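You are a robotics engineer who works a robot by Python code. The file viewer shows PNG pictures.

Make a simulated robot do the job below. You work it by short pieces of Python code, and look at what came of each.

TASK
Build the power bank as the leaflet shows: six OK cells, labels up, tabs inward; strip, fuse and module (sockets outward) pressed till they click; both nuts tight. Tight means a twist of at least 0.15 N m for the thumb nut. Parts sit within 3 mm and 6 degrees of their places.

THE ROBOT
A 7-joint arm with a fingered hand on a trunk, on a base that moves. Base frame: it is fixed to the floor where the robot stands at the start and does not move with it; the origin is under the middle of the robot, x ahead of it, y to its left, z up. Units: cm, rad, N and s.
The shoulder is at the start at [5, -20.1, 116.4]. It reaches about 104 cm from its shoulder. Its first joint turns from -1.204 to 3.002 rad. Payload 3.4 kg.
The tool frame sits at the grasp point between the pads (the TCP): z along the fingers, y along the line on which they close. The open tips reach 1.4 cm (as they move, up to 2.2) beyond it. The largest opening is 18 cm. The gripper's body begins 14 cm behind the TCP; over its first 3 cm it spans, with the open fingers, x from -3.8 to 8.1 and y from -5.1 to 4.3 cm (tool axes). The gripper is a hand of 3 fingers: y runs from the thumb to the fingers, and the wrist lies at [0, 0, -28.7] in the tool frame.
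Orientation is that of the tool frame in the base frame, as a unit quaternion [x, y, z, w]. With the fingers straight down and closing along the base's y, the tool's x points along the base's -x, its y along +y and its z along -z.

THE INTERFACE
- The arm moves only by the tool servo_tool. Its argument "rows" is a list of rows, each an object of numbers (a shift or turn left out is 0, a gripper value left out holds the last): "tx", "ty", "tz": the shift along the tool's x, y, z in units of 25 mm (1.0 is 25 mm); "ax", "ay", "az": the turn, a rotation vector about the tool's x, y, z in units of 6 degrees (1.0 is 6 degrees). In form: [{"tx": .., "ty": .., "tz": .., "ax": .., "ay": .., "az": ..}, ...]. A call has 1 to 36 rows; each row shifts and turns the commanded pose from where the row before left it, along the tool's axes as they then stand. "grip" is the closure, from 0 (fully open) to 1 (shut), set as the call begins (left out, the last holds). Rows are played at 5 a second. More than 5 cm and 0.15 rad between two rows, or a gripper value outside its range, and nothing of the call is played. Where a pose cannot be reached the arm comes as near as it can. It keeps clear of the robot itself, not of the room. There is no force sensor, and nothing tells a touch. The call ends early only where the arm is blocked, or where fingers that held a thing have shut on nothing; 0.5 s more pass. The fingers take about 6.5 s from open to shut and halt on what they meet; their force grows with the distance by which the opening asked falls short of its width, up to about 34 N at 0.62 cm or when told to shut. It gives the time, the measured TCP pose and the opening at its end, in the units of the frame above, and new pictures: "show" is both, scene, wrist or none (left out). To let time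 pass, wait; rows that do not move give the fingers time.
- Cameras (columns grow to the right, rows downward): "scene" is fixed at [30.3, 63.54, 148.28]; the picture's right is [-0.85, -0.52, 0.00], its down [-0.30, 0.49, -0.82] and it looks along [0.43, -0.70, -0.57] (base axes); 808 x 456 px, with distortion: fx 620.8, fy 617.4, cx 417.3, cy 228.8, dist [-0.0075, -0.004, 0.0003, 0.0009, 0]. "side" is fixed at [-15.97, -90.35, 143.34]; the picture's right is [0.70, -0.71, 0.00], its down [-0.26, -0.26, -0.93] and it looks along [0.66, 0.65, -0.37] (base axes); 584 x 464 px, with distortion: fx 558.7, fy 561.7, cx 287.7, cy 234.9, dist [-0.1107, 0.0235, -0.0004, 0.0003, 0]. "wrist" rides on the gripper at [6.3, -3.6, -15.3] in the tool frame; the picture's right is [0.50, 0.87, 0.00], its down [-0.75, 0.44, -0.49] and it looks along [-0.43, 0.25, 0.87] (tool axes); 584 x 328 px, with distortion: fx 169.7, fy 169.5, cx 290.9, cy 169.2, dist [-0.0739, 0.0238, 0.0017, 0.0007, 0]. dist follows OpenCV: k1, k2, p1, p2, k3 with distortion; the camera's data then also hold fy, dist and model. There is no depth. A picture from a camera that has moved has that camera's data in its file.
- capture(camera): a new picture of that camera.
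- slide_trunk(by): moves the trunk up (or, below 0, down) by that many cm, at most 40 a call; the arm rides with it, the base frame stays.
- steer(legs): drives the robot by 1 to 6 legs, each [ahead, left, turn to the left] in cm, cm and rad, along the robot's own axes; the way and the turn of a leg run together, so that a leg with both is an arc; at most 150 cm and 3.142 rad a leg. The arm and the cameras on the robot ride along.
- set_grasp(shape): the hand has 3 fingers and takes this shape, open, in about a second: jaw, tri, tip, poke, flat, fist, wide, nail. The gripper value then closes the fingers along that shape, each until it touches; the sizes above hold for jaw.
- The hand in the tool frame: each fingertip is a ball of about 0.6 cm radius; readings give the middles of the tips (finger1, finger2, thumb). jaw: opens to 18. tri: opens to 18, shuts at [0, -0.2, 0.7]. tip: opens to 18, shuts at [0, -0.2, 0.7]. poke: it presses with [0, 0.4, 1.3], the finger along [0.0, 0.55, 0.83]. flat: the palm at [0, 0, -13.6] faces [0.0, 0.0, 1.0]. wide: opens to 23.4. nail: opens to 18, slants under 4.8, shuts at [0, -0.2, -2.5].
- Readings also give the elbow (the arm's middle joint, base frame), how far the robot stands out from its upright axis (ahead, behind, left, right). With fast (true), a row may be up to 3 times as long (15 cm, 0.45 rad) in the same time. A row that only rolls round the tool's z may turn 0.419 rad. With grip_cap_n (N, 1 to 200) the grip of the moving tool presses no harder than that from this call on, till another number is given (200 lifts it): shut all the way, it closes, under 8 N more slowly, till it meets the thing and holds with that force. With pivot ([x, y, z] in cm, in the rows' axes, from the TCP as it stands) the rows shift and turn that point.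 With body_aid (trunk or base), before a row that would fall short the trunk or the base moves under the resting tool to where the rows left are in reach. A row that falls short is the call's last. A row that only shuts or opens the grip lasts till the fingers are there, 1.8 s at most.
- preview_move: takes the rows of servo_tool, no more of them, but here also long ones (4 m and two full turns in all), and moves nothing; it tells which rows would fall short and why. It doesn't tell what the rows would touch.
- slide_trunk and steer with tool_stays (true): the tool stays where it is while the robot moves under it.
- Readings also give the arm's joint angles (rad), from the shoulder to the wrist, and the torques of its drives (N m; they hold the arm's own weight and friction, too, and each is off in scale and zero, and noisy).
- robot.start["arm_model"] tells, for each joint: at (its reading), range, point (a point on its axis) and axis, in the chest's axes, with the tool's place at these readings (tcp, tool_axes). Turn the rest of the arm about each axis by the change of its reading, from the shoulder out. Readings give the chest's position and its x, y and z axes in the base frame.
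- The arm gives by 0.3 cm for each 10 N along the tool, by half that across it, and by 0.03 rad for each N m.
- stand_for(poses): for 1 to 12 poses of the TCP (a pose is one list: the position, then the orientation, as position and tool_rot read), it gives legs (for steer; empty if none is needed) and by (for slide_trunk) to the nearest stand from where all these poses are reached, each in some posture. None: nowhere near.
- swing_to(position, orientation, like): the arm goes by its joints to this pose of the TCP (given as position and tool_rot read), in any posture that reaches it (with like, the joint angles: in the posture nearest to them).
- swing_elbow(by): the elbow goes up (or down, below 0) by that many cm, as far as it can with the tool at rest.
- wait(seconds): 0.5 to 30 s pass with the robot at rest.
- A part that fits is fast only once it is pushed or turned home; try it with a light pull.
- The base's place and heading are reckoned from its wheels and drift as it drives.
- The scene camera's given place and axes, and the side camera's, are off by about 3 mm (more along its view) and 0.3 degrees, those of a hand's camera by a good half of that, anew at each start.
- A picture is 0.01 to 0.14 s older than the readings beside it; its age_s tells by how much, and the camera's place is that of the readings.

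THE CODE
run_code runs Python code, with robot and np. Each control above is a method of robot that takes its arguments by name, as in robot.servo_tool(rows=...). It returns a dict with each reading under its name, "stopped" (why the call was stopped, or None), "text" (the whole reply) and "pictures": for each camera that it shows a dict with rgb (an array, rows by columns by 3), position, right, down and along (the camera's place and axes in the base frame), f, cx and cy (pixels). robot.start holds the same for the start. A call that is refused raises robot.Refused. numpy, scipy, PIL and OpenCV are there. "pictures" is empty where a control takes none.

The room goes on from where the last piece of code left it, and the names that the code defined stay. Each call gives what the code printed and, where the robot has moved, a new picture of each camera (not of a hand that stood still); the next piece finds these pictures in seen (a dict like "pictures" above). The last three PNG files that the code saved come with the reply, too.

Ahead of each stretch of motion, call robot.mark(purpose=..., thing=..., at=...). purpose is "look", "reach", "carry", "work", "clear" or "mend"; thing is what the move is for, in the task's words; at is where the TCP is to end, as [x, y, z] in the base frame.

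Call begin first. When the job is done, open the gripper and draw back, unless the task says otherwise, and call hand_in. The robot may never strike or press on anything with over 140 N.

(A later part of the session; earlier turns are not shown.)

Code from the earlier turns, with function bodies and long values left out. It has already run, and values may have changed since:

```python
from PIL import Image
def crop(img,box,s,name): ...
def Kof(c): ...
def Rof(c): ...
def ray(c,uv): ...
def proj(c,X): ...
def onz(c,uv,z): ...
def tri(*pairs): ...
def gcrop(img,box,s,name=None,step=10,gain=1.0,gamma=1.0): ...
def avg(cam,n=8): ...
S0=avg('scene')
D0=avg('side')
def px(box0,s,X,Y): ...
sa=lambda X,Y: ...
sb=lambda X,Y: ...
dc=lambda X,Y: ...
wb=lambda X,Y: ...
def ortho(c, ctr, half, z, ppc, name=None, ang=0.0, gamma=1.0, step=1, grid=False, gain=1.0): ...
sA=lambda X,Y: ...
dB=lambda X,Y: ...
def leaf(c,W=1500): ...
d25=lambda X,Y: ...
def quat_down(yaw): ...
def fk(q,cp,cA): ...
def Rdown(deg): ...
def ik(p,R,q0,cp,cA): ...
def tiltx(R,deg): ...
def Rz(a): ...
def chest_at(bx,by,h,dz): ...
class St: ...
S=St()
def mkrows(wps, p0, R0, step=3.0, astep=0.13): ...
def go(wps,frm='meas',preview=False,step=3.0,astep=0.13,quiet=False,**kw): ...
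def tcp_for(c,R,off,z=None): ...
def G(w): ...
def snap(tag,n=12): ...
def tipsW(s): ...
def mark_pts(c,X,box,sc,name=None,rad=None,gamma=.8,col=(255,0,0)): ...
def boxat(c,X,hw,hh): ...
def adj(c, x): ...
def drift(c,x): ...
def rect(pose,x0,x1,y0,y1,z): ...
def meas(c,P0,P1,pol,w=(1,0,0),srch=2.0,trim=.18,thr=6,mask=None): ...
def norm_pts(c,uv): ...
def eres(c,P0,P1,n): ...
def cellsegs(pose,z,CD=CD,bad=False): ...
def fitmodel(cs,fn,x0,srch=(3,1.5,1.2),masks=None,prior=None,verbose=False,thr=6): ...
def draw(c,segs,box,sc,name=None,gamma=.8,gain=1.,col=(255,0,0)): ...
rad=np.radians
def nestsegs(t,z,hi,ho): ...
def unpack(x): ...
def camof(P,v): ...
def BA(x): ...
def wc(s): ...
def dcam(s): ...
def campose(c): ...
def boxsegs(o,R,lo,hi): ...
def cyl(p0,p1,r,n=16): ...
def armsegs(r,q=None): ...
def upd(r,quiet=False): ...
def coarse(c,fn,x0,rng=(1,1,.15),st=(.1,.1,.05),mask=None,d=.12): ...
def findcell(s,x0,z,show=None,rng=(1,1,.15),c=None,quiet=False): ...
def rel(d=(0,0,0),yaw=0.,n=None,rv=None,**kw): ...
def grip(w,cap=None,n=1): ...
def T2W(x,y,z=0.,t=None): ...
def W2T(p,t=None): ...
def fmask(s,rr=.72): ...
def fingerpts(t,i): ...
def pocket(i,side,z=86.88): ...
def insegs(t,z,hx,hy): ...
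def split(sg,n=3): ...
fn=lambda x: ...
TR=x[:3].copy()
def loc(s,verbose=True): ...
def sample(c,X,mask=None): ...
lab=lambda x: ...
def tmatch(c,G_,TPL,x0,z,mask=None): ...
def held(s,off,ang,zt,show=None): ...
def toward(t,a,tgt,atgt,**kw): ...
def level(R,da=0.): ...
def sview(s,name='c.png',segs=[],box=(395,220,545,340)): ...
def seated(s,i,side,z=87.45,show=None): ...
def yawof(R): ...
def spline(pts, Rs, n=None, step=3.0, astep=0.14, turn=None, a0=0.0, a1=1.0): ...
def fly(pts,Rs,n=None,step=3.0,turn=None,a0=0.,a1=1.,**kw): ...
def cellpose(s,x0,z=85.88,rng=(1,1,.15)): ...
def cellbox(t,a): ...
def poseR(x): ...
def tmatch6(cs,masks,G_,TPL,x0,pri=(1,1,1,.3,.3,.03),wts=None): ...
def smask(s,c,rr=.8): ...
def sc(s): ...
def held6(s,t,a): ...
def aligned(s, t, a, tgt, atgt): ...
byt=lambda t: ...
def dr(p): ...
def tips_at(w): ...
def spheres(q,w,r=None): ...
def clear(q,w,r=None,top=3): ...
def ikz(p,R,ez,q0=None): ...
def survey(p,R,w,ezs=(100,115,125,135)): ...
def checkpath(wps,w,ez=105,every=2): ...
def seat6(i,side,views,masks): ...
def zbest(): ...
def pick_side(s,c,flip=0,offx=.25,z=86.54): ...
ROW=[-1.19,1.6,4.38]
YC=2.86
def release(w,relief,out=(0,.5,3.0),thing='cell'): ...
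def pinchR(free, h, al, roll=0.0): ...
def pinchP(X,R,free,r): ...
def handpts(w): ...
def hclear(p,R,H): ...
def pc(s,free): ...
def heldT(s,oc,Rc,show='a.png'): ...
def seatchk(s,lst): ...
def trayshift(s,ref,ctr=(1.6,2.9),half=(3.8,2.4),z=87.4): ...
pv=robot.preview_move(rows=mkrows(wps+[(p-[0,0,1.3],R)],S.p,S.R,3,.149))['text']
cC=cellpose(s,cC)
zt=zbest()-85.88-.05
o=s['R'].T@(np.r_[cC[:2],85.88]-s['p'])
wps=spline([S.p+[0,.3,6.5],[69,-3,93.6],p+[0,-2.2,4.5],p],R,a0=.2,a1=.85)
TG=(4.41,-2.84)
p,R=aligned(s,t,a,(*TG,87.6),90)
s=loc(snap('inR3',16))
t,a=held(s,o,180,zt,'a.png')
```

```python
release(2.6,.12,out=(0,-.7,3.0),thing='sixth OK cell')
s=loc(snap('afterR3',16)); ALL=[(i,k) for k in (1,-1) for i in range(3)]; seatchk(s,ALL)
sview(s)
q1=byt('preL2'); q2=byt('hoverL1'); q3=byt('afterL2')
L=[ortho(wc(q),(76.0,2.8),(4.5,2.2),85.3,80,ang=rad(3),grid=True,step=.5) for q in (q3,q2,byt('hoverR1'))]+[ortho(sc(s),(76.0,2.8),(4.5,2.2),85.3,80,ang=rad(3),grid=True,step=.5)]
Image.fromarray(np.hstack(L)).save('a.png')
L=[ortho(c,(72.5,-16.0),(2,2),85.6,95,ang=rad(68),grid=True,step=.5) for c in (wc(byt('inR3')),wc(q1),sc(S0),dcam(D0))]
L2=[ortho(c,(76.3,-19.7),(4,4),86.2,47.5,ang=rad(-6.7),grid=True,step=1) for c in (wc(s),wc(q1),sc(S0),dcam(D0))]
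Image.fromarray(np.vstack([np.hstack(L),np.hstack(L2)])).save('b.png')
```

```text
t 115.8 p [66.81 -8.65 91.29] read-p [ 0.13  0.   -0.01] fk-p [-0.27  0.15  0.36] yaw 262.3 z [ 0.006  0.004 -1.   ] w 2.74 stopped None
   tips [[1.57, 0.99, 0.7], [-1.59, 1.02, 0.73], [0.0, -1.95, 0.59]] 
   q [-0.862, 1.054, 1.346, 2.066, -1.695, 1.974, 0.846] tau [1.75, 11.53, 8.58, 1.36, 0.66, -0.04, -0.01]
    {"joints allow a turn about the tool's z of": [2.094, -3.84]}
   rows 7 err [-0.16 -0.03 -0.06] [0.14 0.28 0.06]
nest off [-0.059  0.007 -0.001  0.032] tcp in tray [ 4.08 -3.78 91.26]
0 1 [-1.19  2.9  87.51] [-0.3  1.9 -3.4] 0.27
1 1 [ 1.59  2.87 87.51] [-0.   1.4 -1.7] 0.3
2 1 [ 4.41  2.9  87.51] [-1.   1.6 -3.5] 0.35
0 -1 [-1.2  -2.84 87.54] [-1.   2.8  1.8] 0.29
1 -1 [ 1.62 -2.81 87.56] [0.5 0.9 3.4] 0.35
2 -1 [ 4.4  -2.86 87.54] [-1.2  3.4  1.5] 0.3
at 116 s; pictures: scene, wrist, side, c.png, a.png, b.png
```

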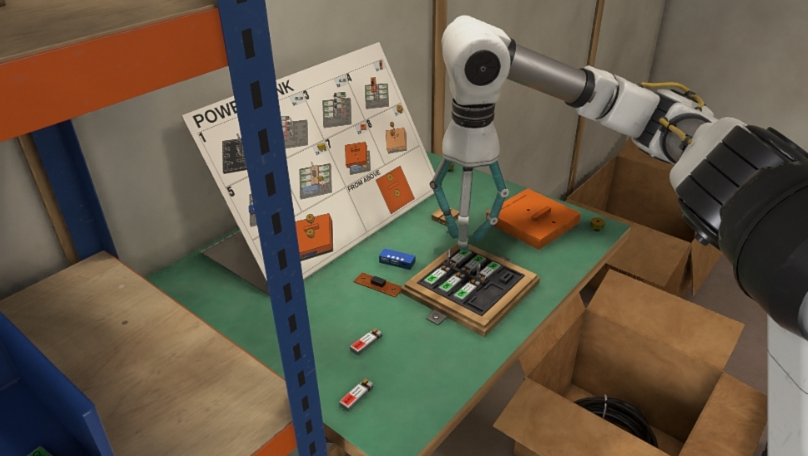

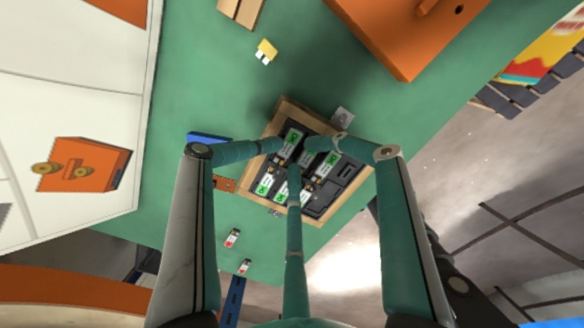

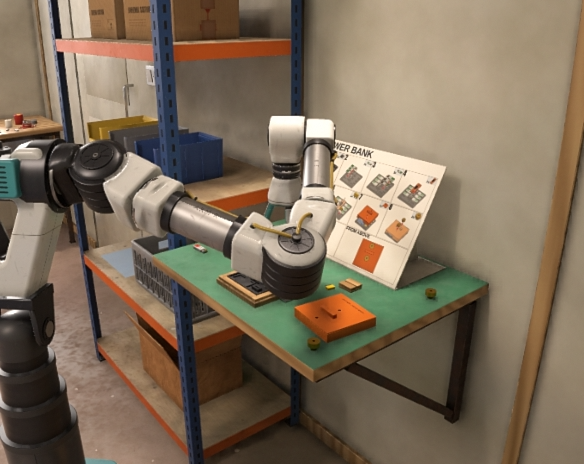

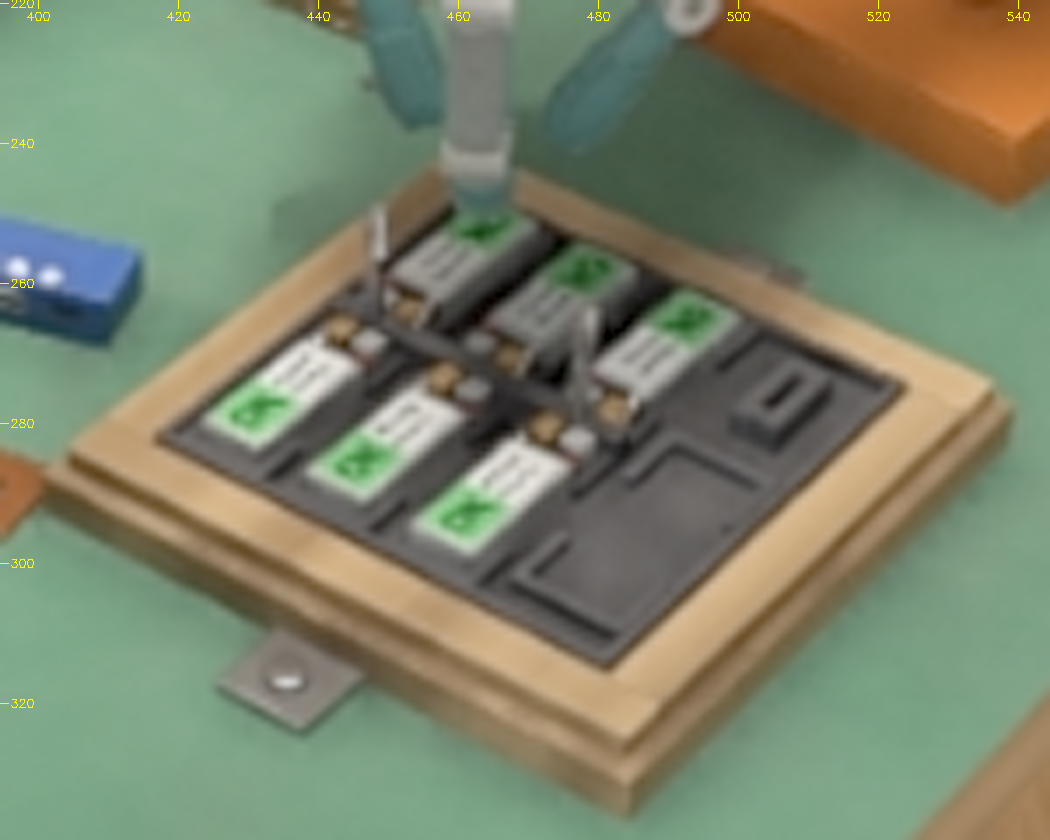

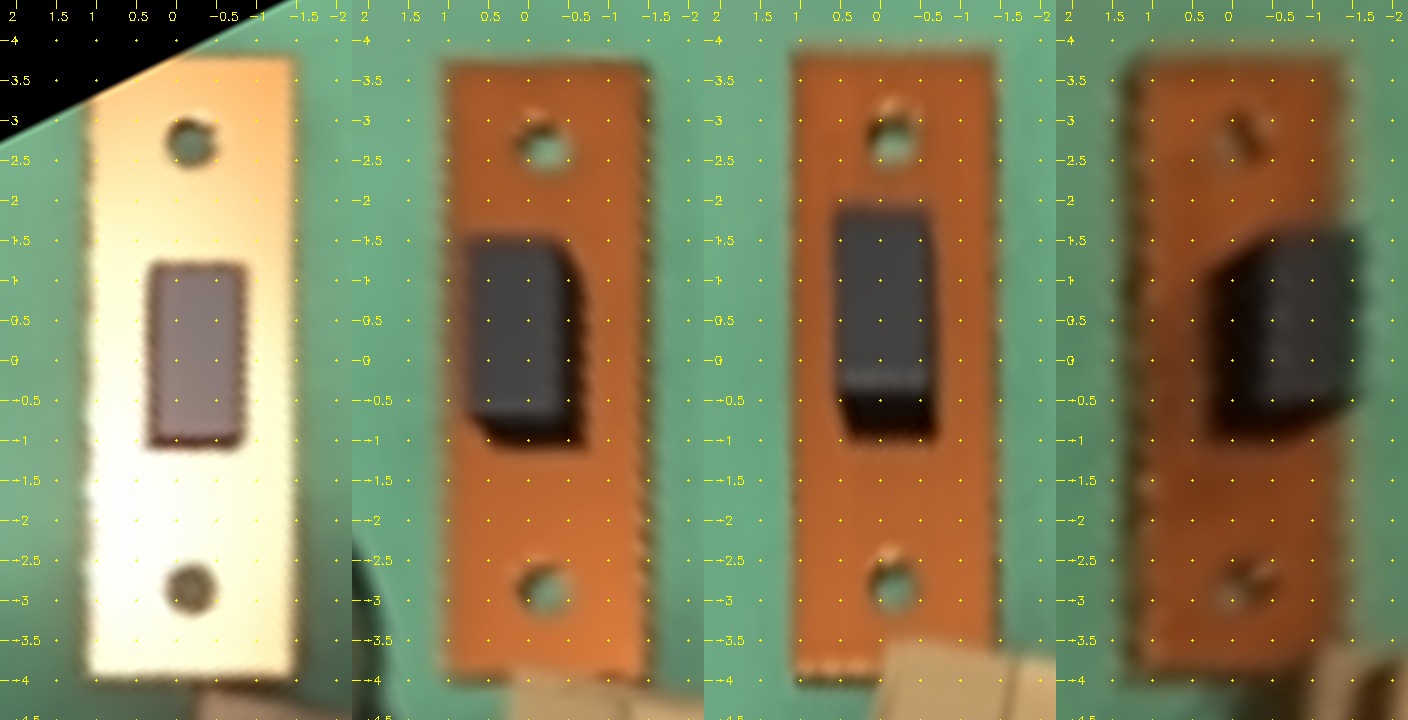

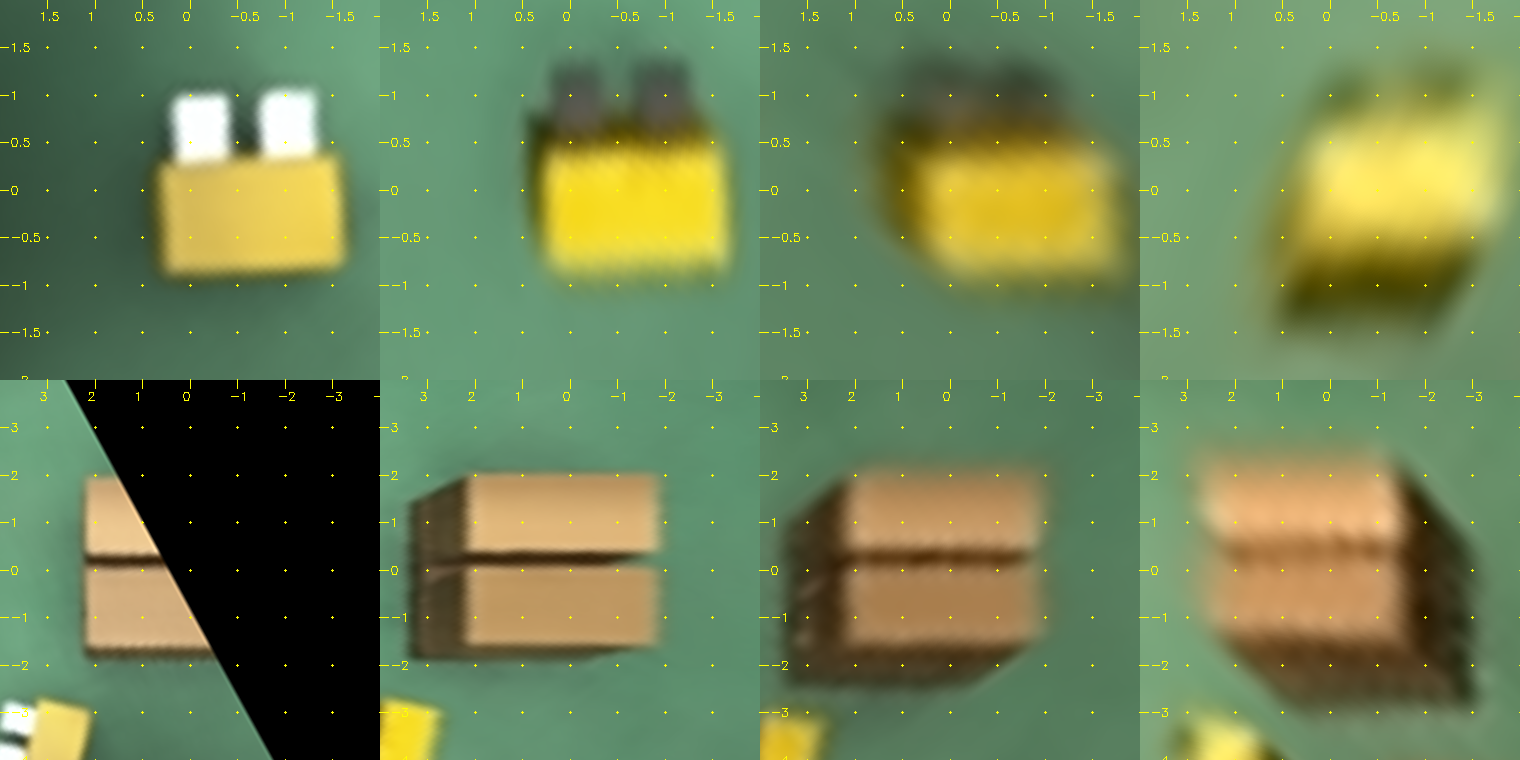

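```python
qc=loc(byt('hoverC'))
VS=[wc(byt(k)) for k in ('afterR1','hoverR2b','afterR2','hoverC','afterR3')]+[sc(s)]
STT=np.array([[-1.18,.03,90.6],[4.42,.03,90.6]])
def studsegs(r=.25,STT=None):
    STT=globals()['STT'] if STT is None else STT
    return sum([cyl(T2W(*t),T2W(t[0],t[1],87.4),r,8) for t in STT],[])
rows=[]
for t in STT:
    rows.append(np.hstack([draw(c,[],boxat(c,T2W(t[0],t[1],89.5),14,14),9,gamma=.7) for c in VS]))
    rows.append(np.hstack([draw(c,studsegs(),boxat(c,T2W(t[0],t[1],89.5),14,14),9,gamma=.7) for c in VS]))
Image.fromarray(np.vstack(rows)).save('a.png')
```

```text
nest off [-0.086  0.191  0.001 -0.067] tcp in tray [ 2.38 11.68 87.89]
at 116 s; pictures: a.png
```

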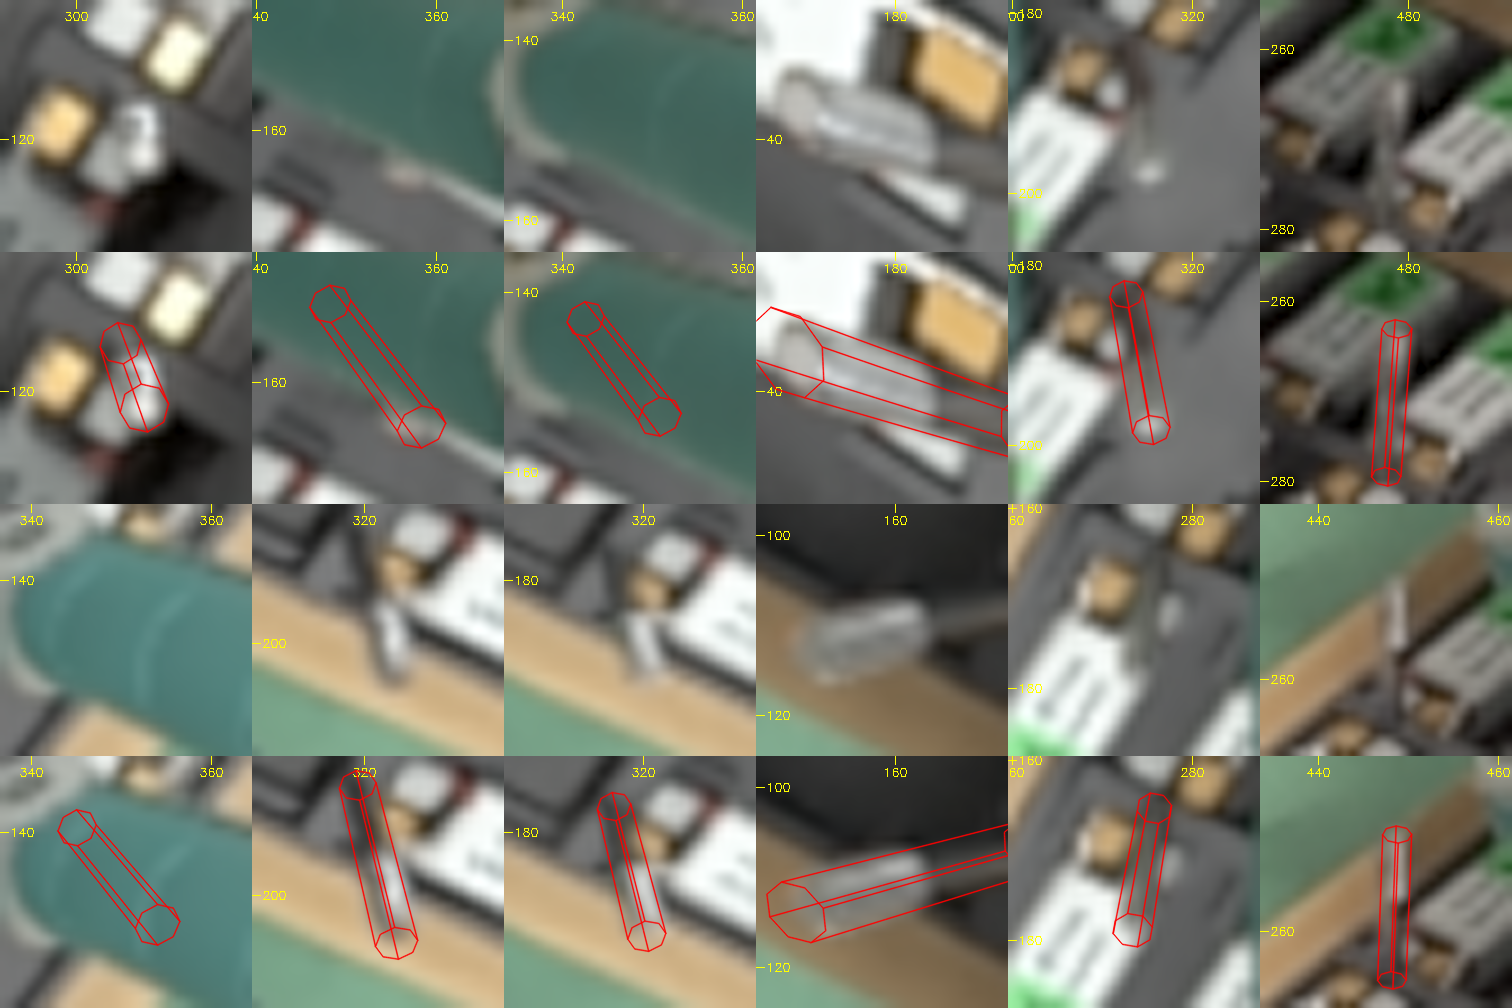

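```python
STT=np.array([[-1.19,.03,90.42],[4.41,.03,90.42]])
RG=(1,-1,0)
def stripsegs(x,z): return split([(a,b,1,(1,0,-1)) for a,b in rect(x,-3.88,3.88,-1.28,1.28,z)],2)
def holesegs(x,z,r=.33): return sum([cyl(np.array([*(x[:2]+k*np.array([np.cos(x[2]),np.sin(x[2])])),z]),np.array([*(x[:2]+k*np.array([np.cos(x[2]),np.sin(x[2])])),z-.01]),r,12) for k in (-2.8,2.8)],[])
xS=np.array([75.93,2.62,rad(3)])
R=Rdown(183); p=tcp_for(xS,R,(0,-.38),88.0)
wps=spline([S.p+[1,-.5,2.5],[73.5,-3,93],p+[0,0,2.5],p],R,a0=.15,a1=.95); assert checkpath(wps,3,every=4)>1.5
robot.mark(purpose='reach',thing='strip',at=[float(p[0]),float(p[1]),86.65])
go(wps,astep=.149,grip=G(3.1))
s=snap('hoverS')
def strippose(s,x0,z,show='a.png'):
    x=fitmodel(wc(s),lambda x:stripsegs(x,z),x0,masks=[fmask(s,.85)],verbose=True)
    print('strip',x[:2].round(2),round(np.degrees(x[2]),1),'in tool',(s['R'].T@(np.r_[x[:2],z]-s['p'])).round(2))
    if show: draw(wc(s),stripsegs(x,z)+holesegs(x,z),boxat(wc(s),[*x[:2],z],55,55),8,show)
    return x
xS=strippose(s,xS,85.3)
R=Rdown(np.degrees(xS[2])+180); p=tcp_for(xS,R,(0,-.40),S.p[2]-(zbest()-86.60))
go([(p+[0,0,.8],R),(p,R,.4)])
s=snap('atS'); xS=strippose(s,xS,85.3)
mark_pts(sc(s),tipsW(s),boxat(s['S'],s['p'],50,40),8,'b.png',.62,gamma=.65)
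```

```text
[(0, np.float64(0.0), (10.4, 'elbow', 'bench')), (4, np.float64(0.0), (11.7, 'elbow', 'bench')), (8, np.float64(0.0), (9.7, 'f2', 'leaf')), (12, np.float64(0.0), (6.7, 'f1', 'leaf'))]
t 118.9 p [75.94  3.08 87.95] read-p [0.02 0.01 0.04] fk-p [-0.33  0.08  0.37] yaw 182.9 z [-0.004 -0.009 -1.   ] w 3.04 stopped None
   tips [[1.96, 1.13, 0.65], [-1.87, 1.1, 0.72], [0.07, -2.14, 0.83]] 
   q [-0.822, 1.478, 0.988, 1.82, -1.62, 1.656, 2.417] tau [9.27, 11.79, 9.8, 1.26, 0.67, -0.19, 0.01]
    {"joints allow a turn about the tool's z of": [0.524, -5.411]}
   rows 13 err [ 0.03  0.09 -0.05] [-0.5   0.21 -0.05]
n [[19, 10, 5, 5, 8, 12, 6, 6]] med 0.1
strip [75.95  2.82] 2.9 in tool [-0.01 -0.24  2.66]
t 119.8 p [75.93  3.24 86.77] read-p [-0.02 -0.03  0.03] fk-p [-0.3   0.11  0.4 ] yaw 183.0 z [-0.002  0.004 -1.   ] w 3.06 stopped None
   tips [[1.96, 1.13, 0.65], [-1.87, 1.1, 0.72], [0.07, -2.14, 0.83]] 
   q [-0.829, 1.47, 0.967, 1.82, -1.623, 1.618, 2.412] tau [8.35, 11.89, 9.14, 0.95, 0.6, -0.19, -0.09]
    {"joints allow a turn about the tool's z of": [0.524, -5.411]}
   rows 3 err [-0.    0.01  0.18] [0.22 0.09 0.02]
n [[18, 12, 6, 5, 5, 10, 7, 7]] med 0.1
strip [75.94  2.82] 2.9 in tool [ 0.   -0.42  1.46]
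at 120 s; pictures: scene, wrist, side, a.png, b.png
```

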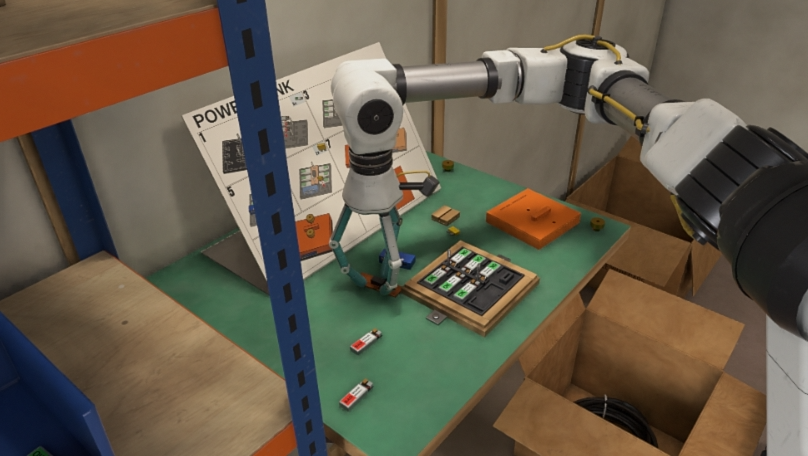

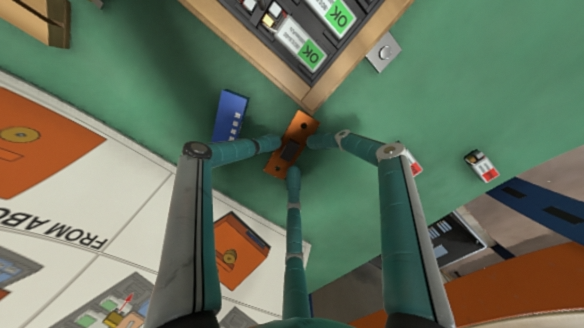

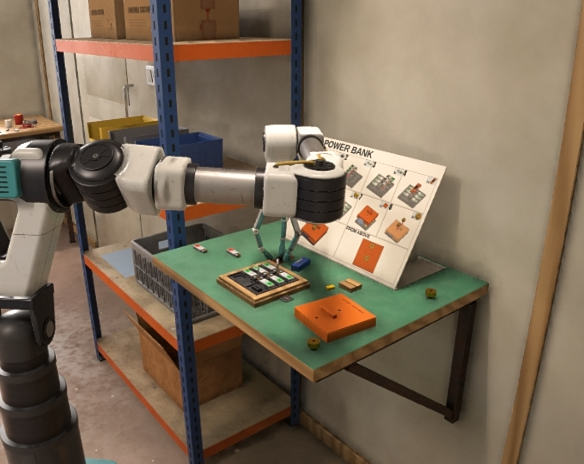

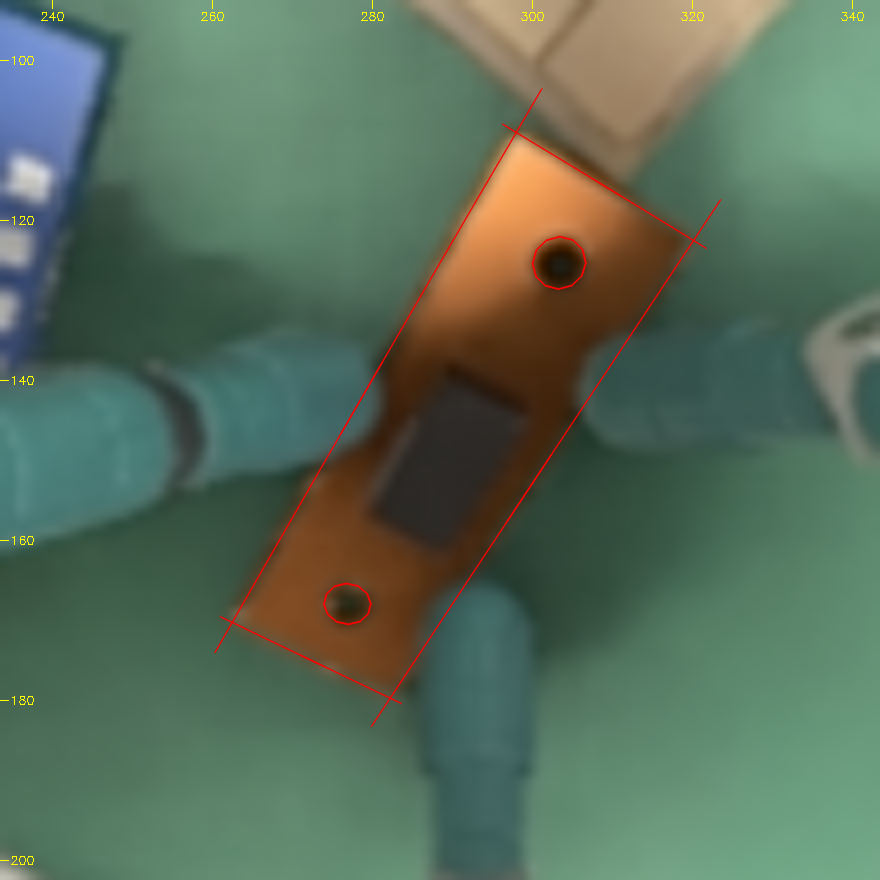

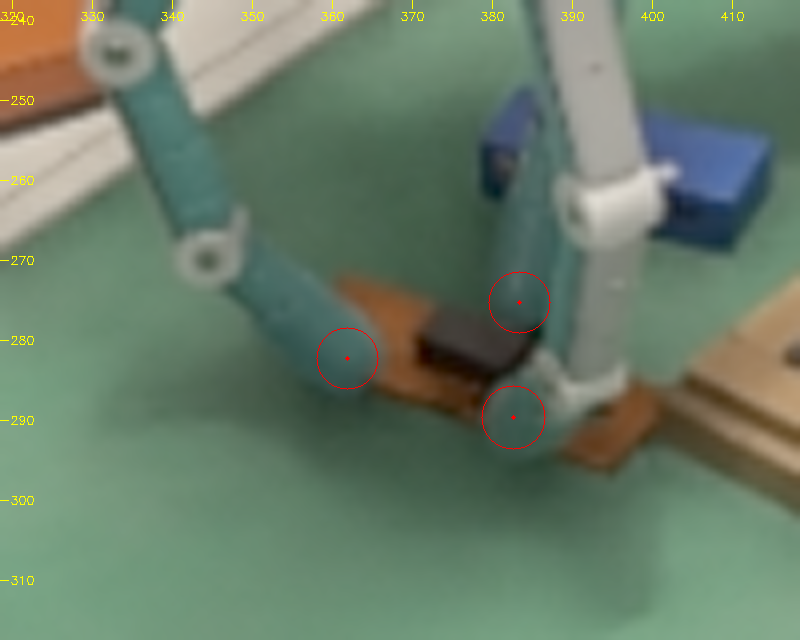

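```python
rel((0,0,-.13))
grip(0,8)
s=snap('gripS'); xS2=strippose(s,xS,85.3)
mark_pts(sc(s),tipsW(s),boxat(s['S'],s['p'],50,40),8,'b.png',.62,gamma=.65)
```

```text
t 120.4 p [75.91  3.29 86.73] read-p [-0.01 -0.03  0.03] fk-p [-0.43  0.07  0.38] yaw 183.0 z [-0.001  0.005 -1.   ] w 3.07 stopped None
   tips [[1.9, 0.98, 0.66], [-1.83, 1.04, 0.63], [0.07, -2.14, 0.83]] 
   q [-0.829, 1.471, 0.963, 1.82, -1.623, 1.614, 2.412] tau [7.67, 11.28, 8.11, 0.95, 0.34, -0.14, -0.07]
    {"joints allow a turn about the tool's z of": [0.524, -5.411]}
   rows 1 err [-0.01  0.05  0.1 ] [ 0.07 -0.02  0.01]
t 122.7 p [75.95  3.2  86.7 ] read-p [0.03 0.09 0.06] fk-p [-0.35  0.07  0.38] yaw 183.0 z [ 0.002  0.005 -1.   ] w 1.51 stopped None
   tips [[0.49, 0.41, 0.68], [-0.51, 0.37, 0.6], [-0.03, -1.53, 0.64]] 
   q [-0.829, 1.468, 0.965, 1.82, -1.627, 1.614, 2.41] tau [7.03, 10.89, 7.79, 1.56, 0.64, 0.58, 0.03]
    {"joints allow a turn about the tool's z of": [0.524, -5.411]}
n [[20, 6, 6, 6, 0, 12, 7, 7]] med 0.1
strip [75.76  2.6 ] 3.0 in tool [ 0.23 -0.61  1.4 ]
at 123 s; pictures: scene, wrist, side, a.png, b.png
```

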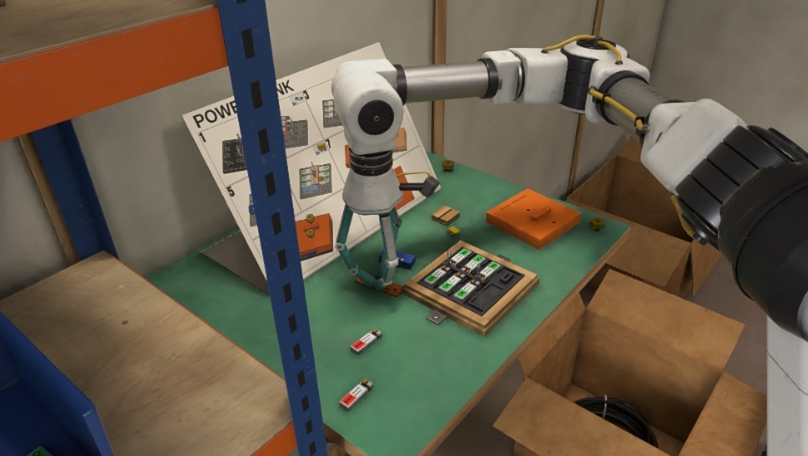

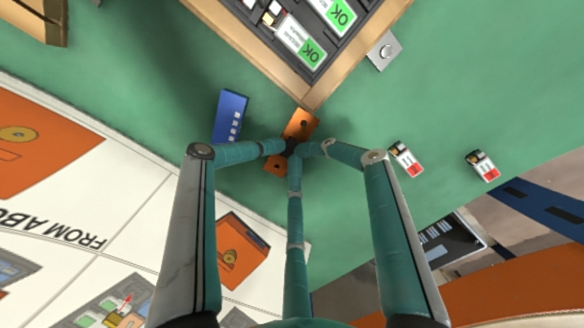

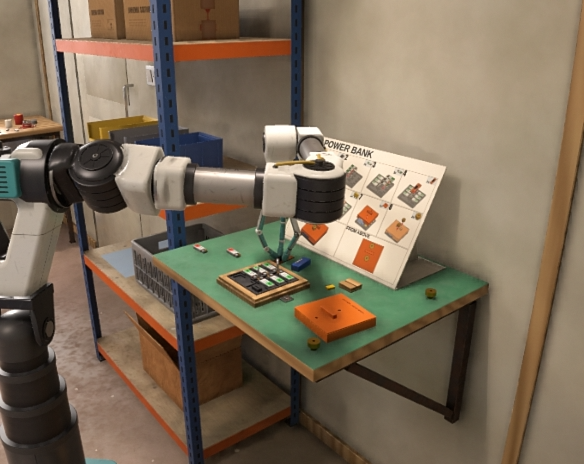

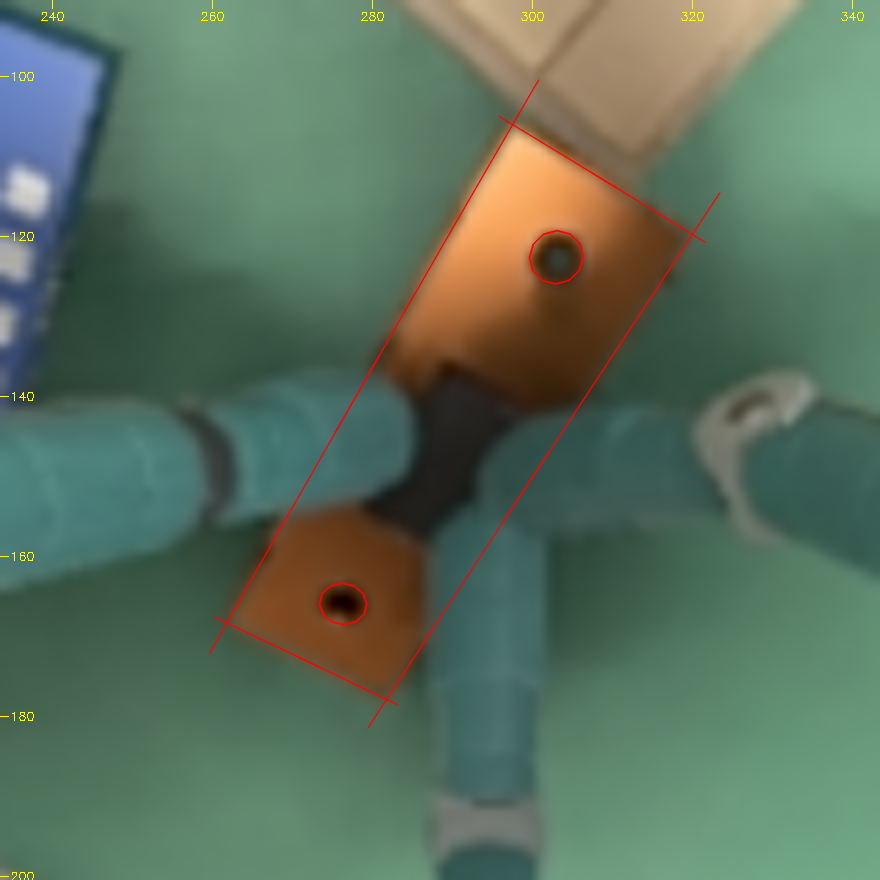

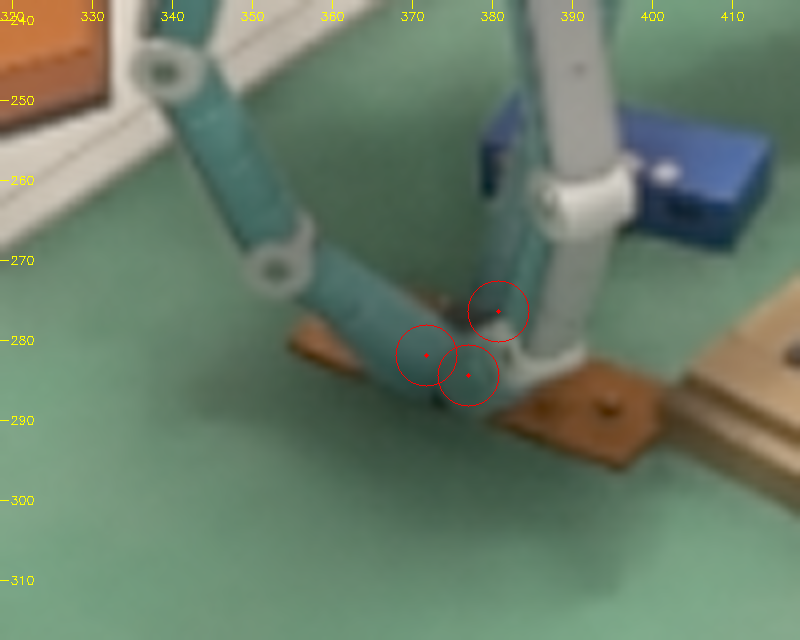

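```python
R=Rdown(np.degrees(TR[2])+180); pS=tcp_for(T2W(1.61,.03),R,(.23,-.6),92.5)
robot.mark(purpose='carry',thing='strip',at=[float(pS[0]),float(pS[1]),89.1])
go([(S.p+[.1,0,.5],None,.3),(S.p+[.3,0,2.6],None,.75)])
s=snap('liftS'); xS3=strippose(s,xS2+[.3,0,0],s['p'][2]-1.4)
def strip6(s,x0,z,views=None):
    def fn(x):
        Rr=poseR(x); return [(x[:3]+Rr@a,x[:3]+Rr@b,p,w) for a,b,p,w in stripsegs(np.zeros(3),0.)]
    x=fitmodel([wc(s),sc(s)],fn,[x0[0],x0[1],z,x0[2],0,0],srch=(2.5,1.5,1.2),masks=[fmask(s,.85),smask(s,sc(s),.9)],verbose=True,prior=np.array([.1,.1,.5,1,1,3]))
    print('  6dof',x[:3].round(2),np.degrees(x[3:]).round(1),'in tool',(s['R'].T@(x[:3]-s['p'])).round(2)); draw(sc(s),fn(x),boxat(sc(s),x[:3],50,40),8,'b.png',gamma=.65)
    return x
x6=strip6(s,xS3,s['p'][2]-1.4); strip6(byt('gripS'),xS2,85.3); x6=strip6(s,xS3,s['p'][2]-1.4)
```

```text
t 124.2 p [76.22  3.1  89.  ] read-p [-0.07  0.21  0.08] fk-p [-0.28  0.24  0.51] yaw 183.0 z [-0.001  0.003 -1.   ] w 1.38 stopped None
   tips [[0.54, 0.26, 0.64], [-0.36, 0.33, 0.69], [-0.09, -1.77, 0.74]] 
   q [-0.794, 1.478, 0.991, 1.812, -1.607, 1.676, 2.409] tau [10.17, 12.8, 10.44, 0.77, 0.78, -0.03, -0.02]
    {"joints allow a turn about the tool's z of": [0.524, -5.411]}
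   rows 5 err [-0.03 -0.11 -0.3 ] [-0.12  0.15 -0.03]
n [[21, 7, 6, 6, 0, 13, 7, 7]] med 0.1
strip [75.95  2.41] 4.1 in tool [ 0.31 -0.68  1.4 ]
n [[20, 7, 6, 6, 0, 13, 7, 7], [8, 0, 0, 2, 5, 10, 3, 3]] med 0.11
  6dof [75.94  2.4  87.65] [ 4.2  0.8 -1.9] in tool [ 0.31 -0.69  1.35]
n [[20, 6, 6, 6, 0, 12, 7, 7], [8, 0, 0, 2, 5, 9, 3, 1]] med 0.1
  6dof [75.75  2.59 85.35] [ 3.1  0.6 -1. ] in tool [ 0.24 -0.61  1.35]
n [[20, 7, 6, 6, 0, 13, 7, 7], [8, 0, 0, 2, 5, 10, 3, 3]] med 0.11
  6dof [75.94  2.4  87.65] [ 4.2  0.8 -1.9] in tool [ 0.31 -0.69  1.35]
at 124 s; pictures: scene, wrist, side, a.png, b.png
```

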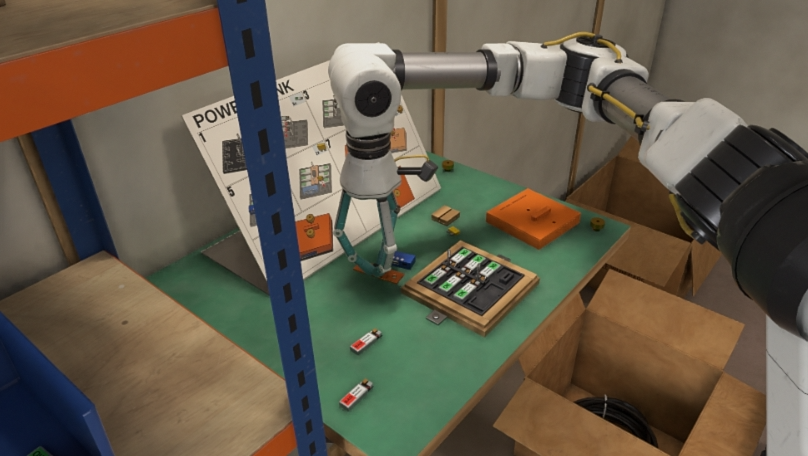

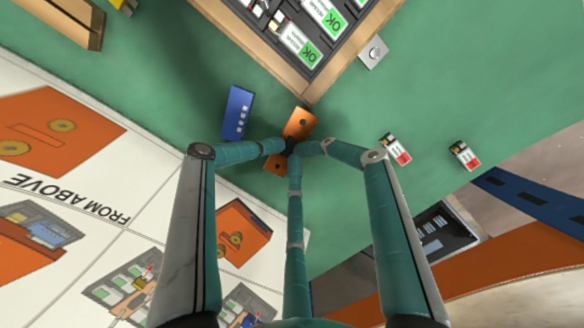

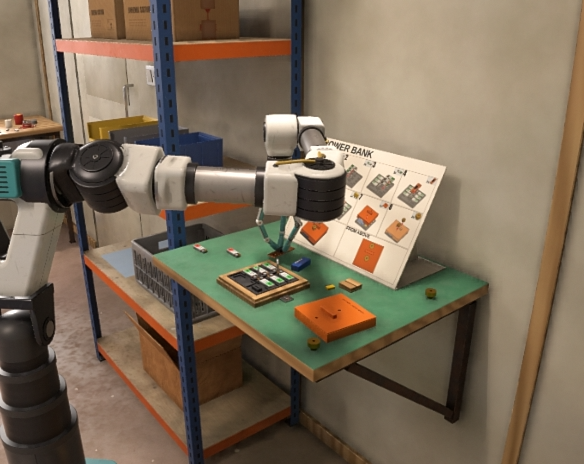

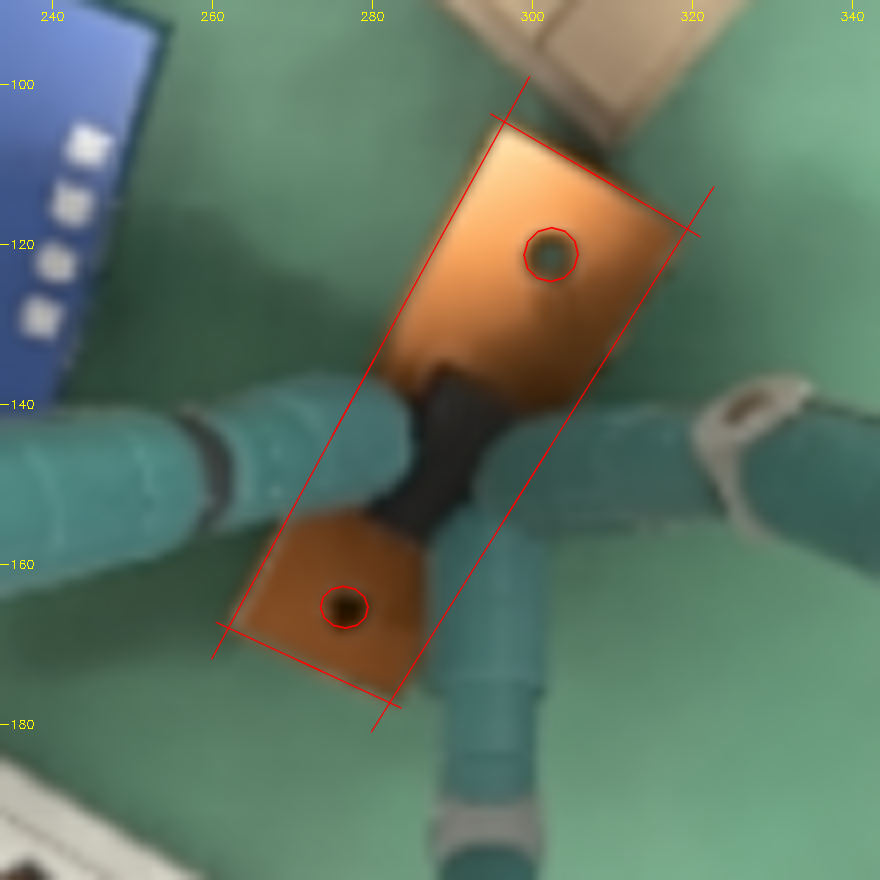

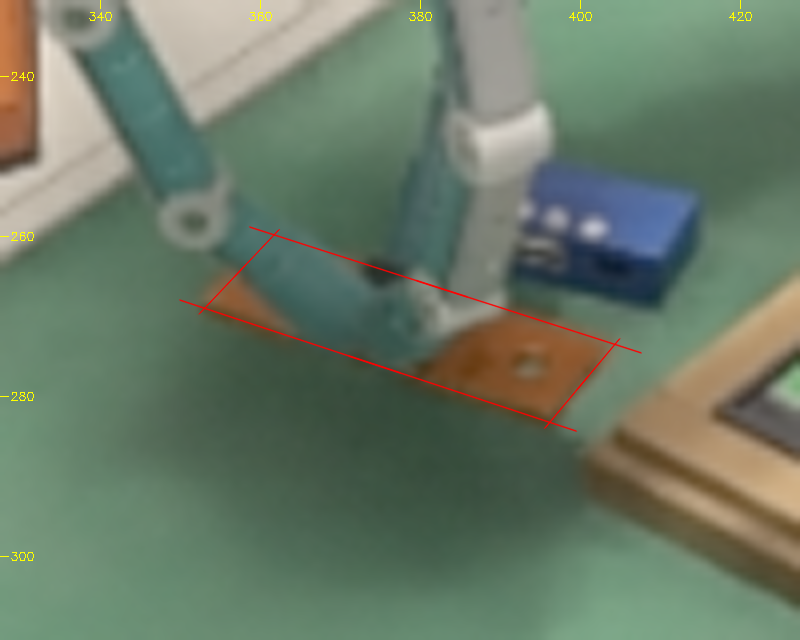

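```python
R=Rdown(np.degrees(TR[2])+180-1.1); pS=tcp_for(T2W(1.61,.03),R,(.31,-.69),92.5)
fly([S.p+[-.5,-.5,3.8],pS+[2,1.5,1.2],pS],R,step=2.2,a0=.2,a1=.9)
s=loc(snap('hoverStud',16))
def stripT(s,oz=1.35):
    g=s['p']+s['R']@np.array([.31,-.69,oz]); x=strippose(s,[g[0],g[1],rad(yawof(s['R'])-180+1.1)],g[2]); x6=strip6(s,x,g[2])
    print('  tray: wrist',W2T([*x[:2],g[2]]).round(2),round(np.degrees(x[2]-TR[2]),2),' 6dof',W2T(x6[:3]).round(2),round(np.degrees(x6[3]-TR[2]),2))
    draw(wc(s),stripsegs(x,g[2])+holesegs(x,g[2])+studsegs(),boxat(wc(s),g,55,55),8,'a.png')
    return W2T([*x[:2],g[2]]),np.degrees(x[2]-TR[2]),x6
t,a,x6=stripT(s); print(trayshift(s,byt('afterR3'),ctr=(1.6,3.6),half=(3.8,1.8)))
```

```text
t 126.6 p [65.19 -3.95 92.4 ] read-p [ 0.12  0.06 -0.04] fk-p [-0.46  0.24  0.39] yaw 172.1 z [ 0.001 -0.005 -1.   ] w 1.48 stopped None
   tips [[0.54, 0.26, 0.64], [-0.36, 0.33, 0.69], [-0.03, -1.76, 0.57]] 
   q [-0.831, 1.152, 1.288, 2.142, -1.628, 1.969, 2.611] tau [2.95, 11.65, 8.87, 1.0, 0.74, -0.17, -0.03]
    {"joints allow a turn about the tool's z of": [0.349, -5.585]}
   rows 9 err [-0.08 -0.01 -0.1 ] [-0.3  -0.06  0.01]
nest off [-0.126  0.094  0.002  0.006] tcp in tray [ 1.99  0.62 92.4 ]
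n [[19, 6, 6, 6, 0, 13, 7, 7]] med 0.11
strip [64.91 -4.73] -6.7 in tool [ 0.31 -0.73  1.35]
n [[19, 6, 6, 6, 0, 14, 7, 7], [5, 0, 0, 1, 4, 10, 3, 3]] med 0.2
  6dof [64.93 -4.71 90.93] [-6.9 -1.3 -0.6] in tool [ 0.29 -0.71  1.47]
  tray: wrist [ 1.67 -0.11 91.05] 0.07  6dof [ 1.690e+00 -9.000e-02  9.093e+01] -0.16
(array([-0.0236311,  0.0006368], dtype=float32), 0.888)
at 127 s; pictures: scene, wrist, side, b.png, a.png
```

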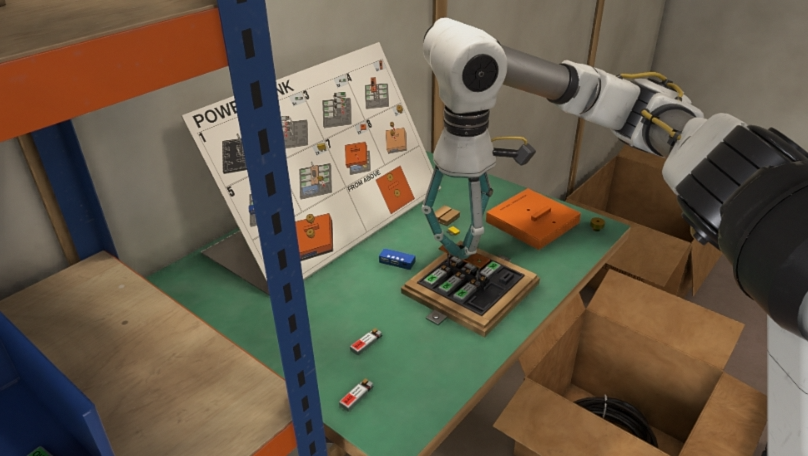

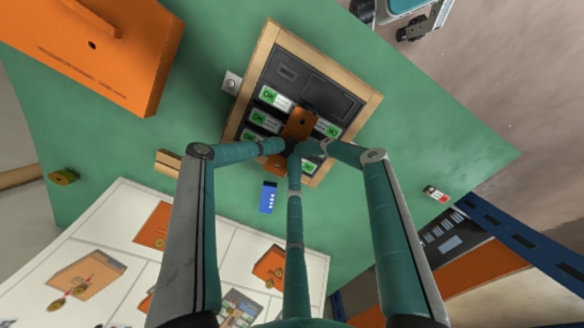

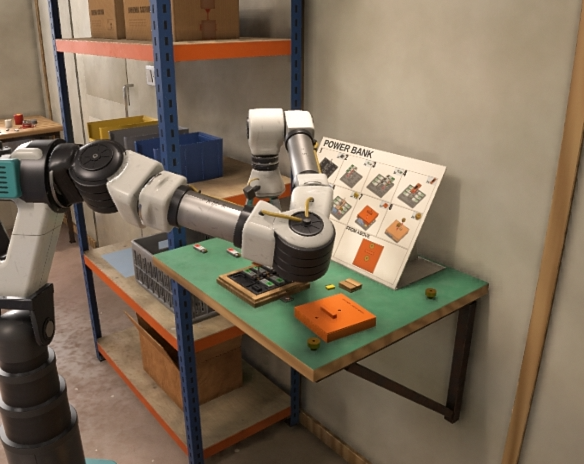

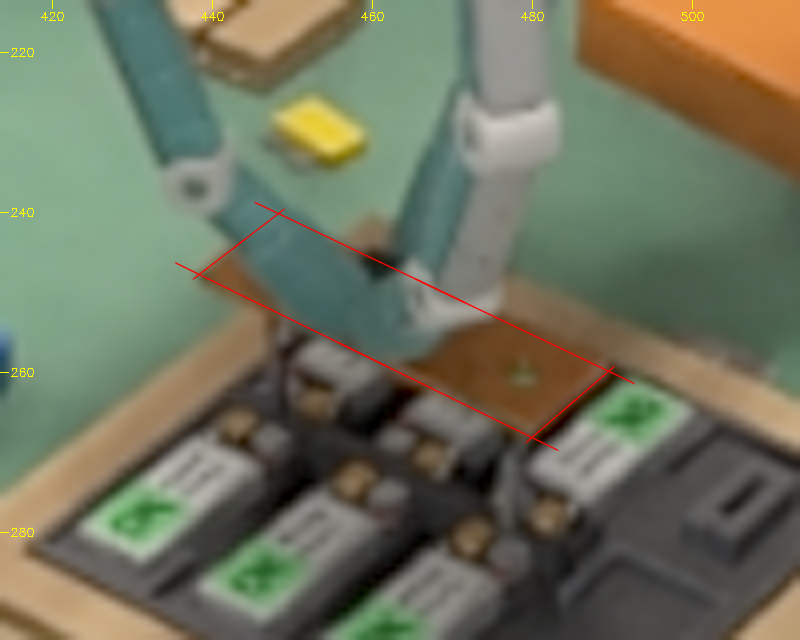

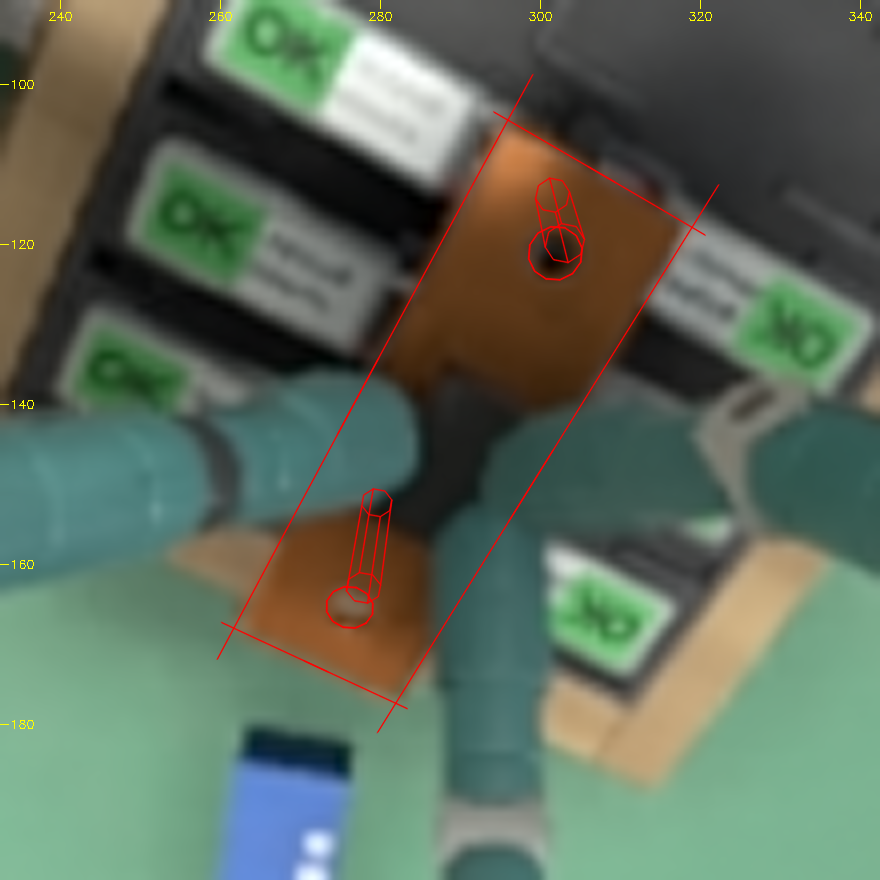

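```python
def relT(d,yaw=0.,**kw): return rel(Rz(TR[2])@np.array(d,float),yaw=yaw,**kw)
relT((-.07,.13,-.22))
s=loc(snap('preStud',16)); t,a,x6=stripT(s,1.4)
```

```text
t 127.2 p [65.3  -3.78 92.31] read-p [ 0.02  0.1  -0.13] fk-p [-0.49  0.19  0.31] yaw 172.1 z [ 0.002 -0.007 -1.   ] w 1.48 stopped None
   tips [[0.54, 0.26, 0.64], [-0.36, 0.33, 0.69], [-0.03, -1.76, 0.57]] 
   q [-0.833, 1.157, 1.281, 2.14, -1.63, 1.963, 2.613] tau [3.07, 10.68, 8.26, 1.2, 0.56, -0.19, -0.07]
    {"joints allow a turn about the tool's z of": [0.349, -5.585]}
   rows 1 err [0.16 0.03 0.12] [-0.09 -0.07 -0.02]
nest off [-0.053  0.113 -0.     0.04 ] tcp in tray [ 2.    0.77 92.27]
n [[20, 6, 6, 6, 0, 13, 7, 7]] med 0.1
strip [64.97 -4.56] -6.2 in tool [ 0.29 -0.7   1.4 ]
n [[20, 6, 6, 6, 0, 14, 7, 7], [9, 0, 0, 1, 3, 11, 3, 3]] med 0.2
  6dof [64.98 -4.55 90.79] [-6.5 -1.3 -2.7] in tool [ 0.28 -0.69  1.48]
  tray: wrist [1.700e+00 6.000e-02 9.087e+01] 0.55  6dof [1.710e+00 8.000e-02 9.079e+01] 0.24
at 127 s; pictures: scene, wrist, side, b.png, a.png
```

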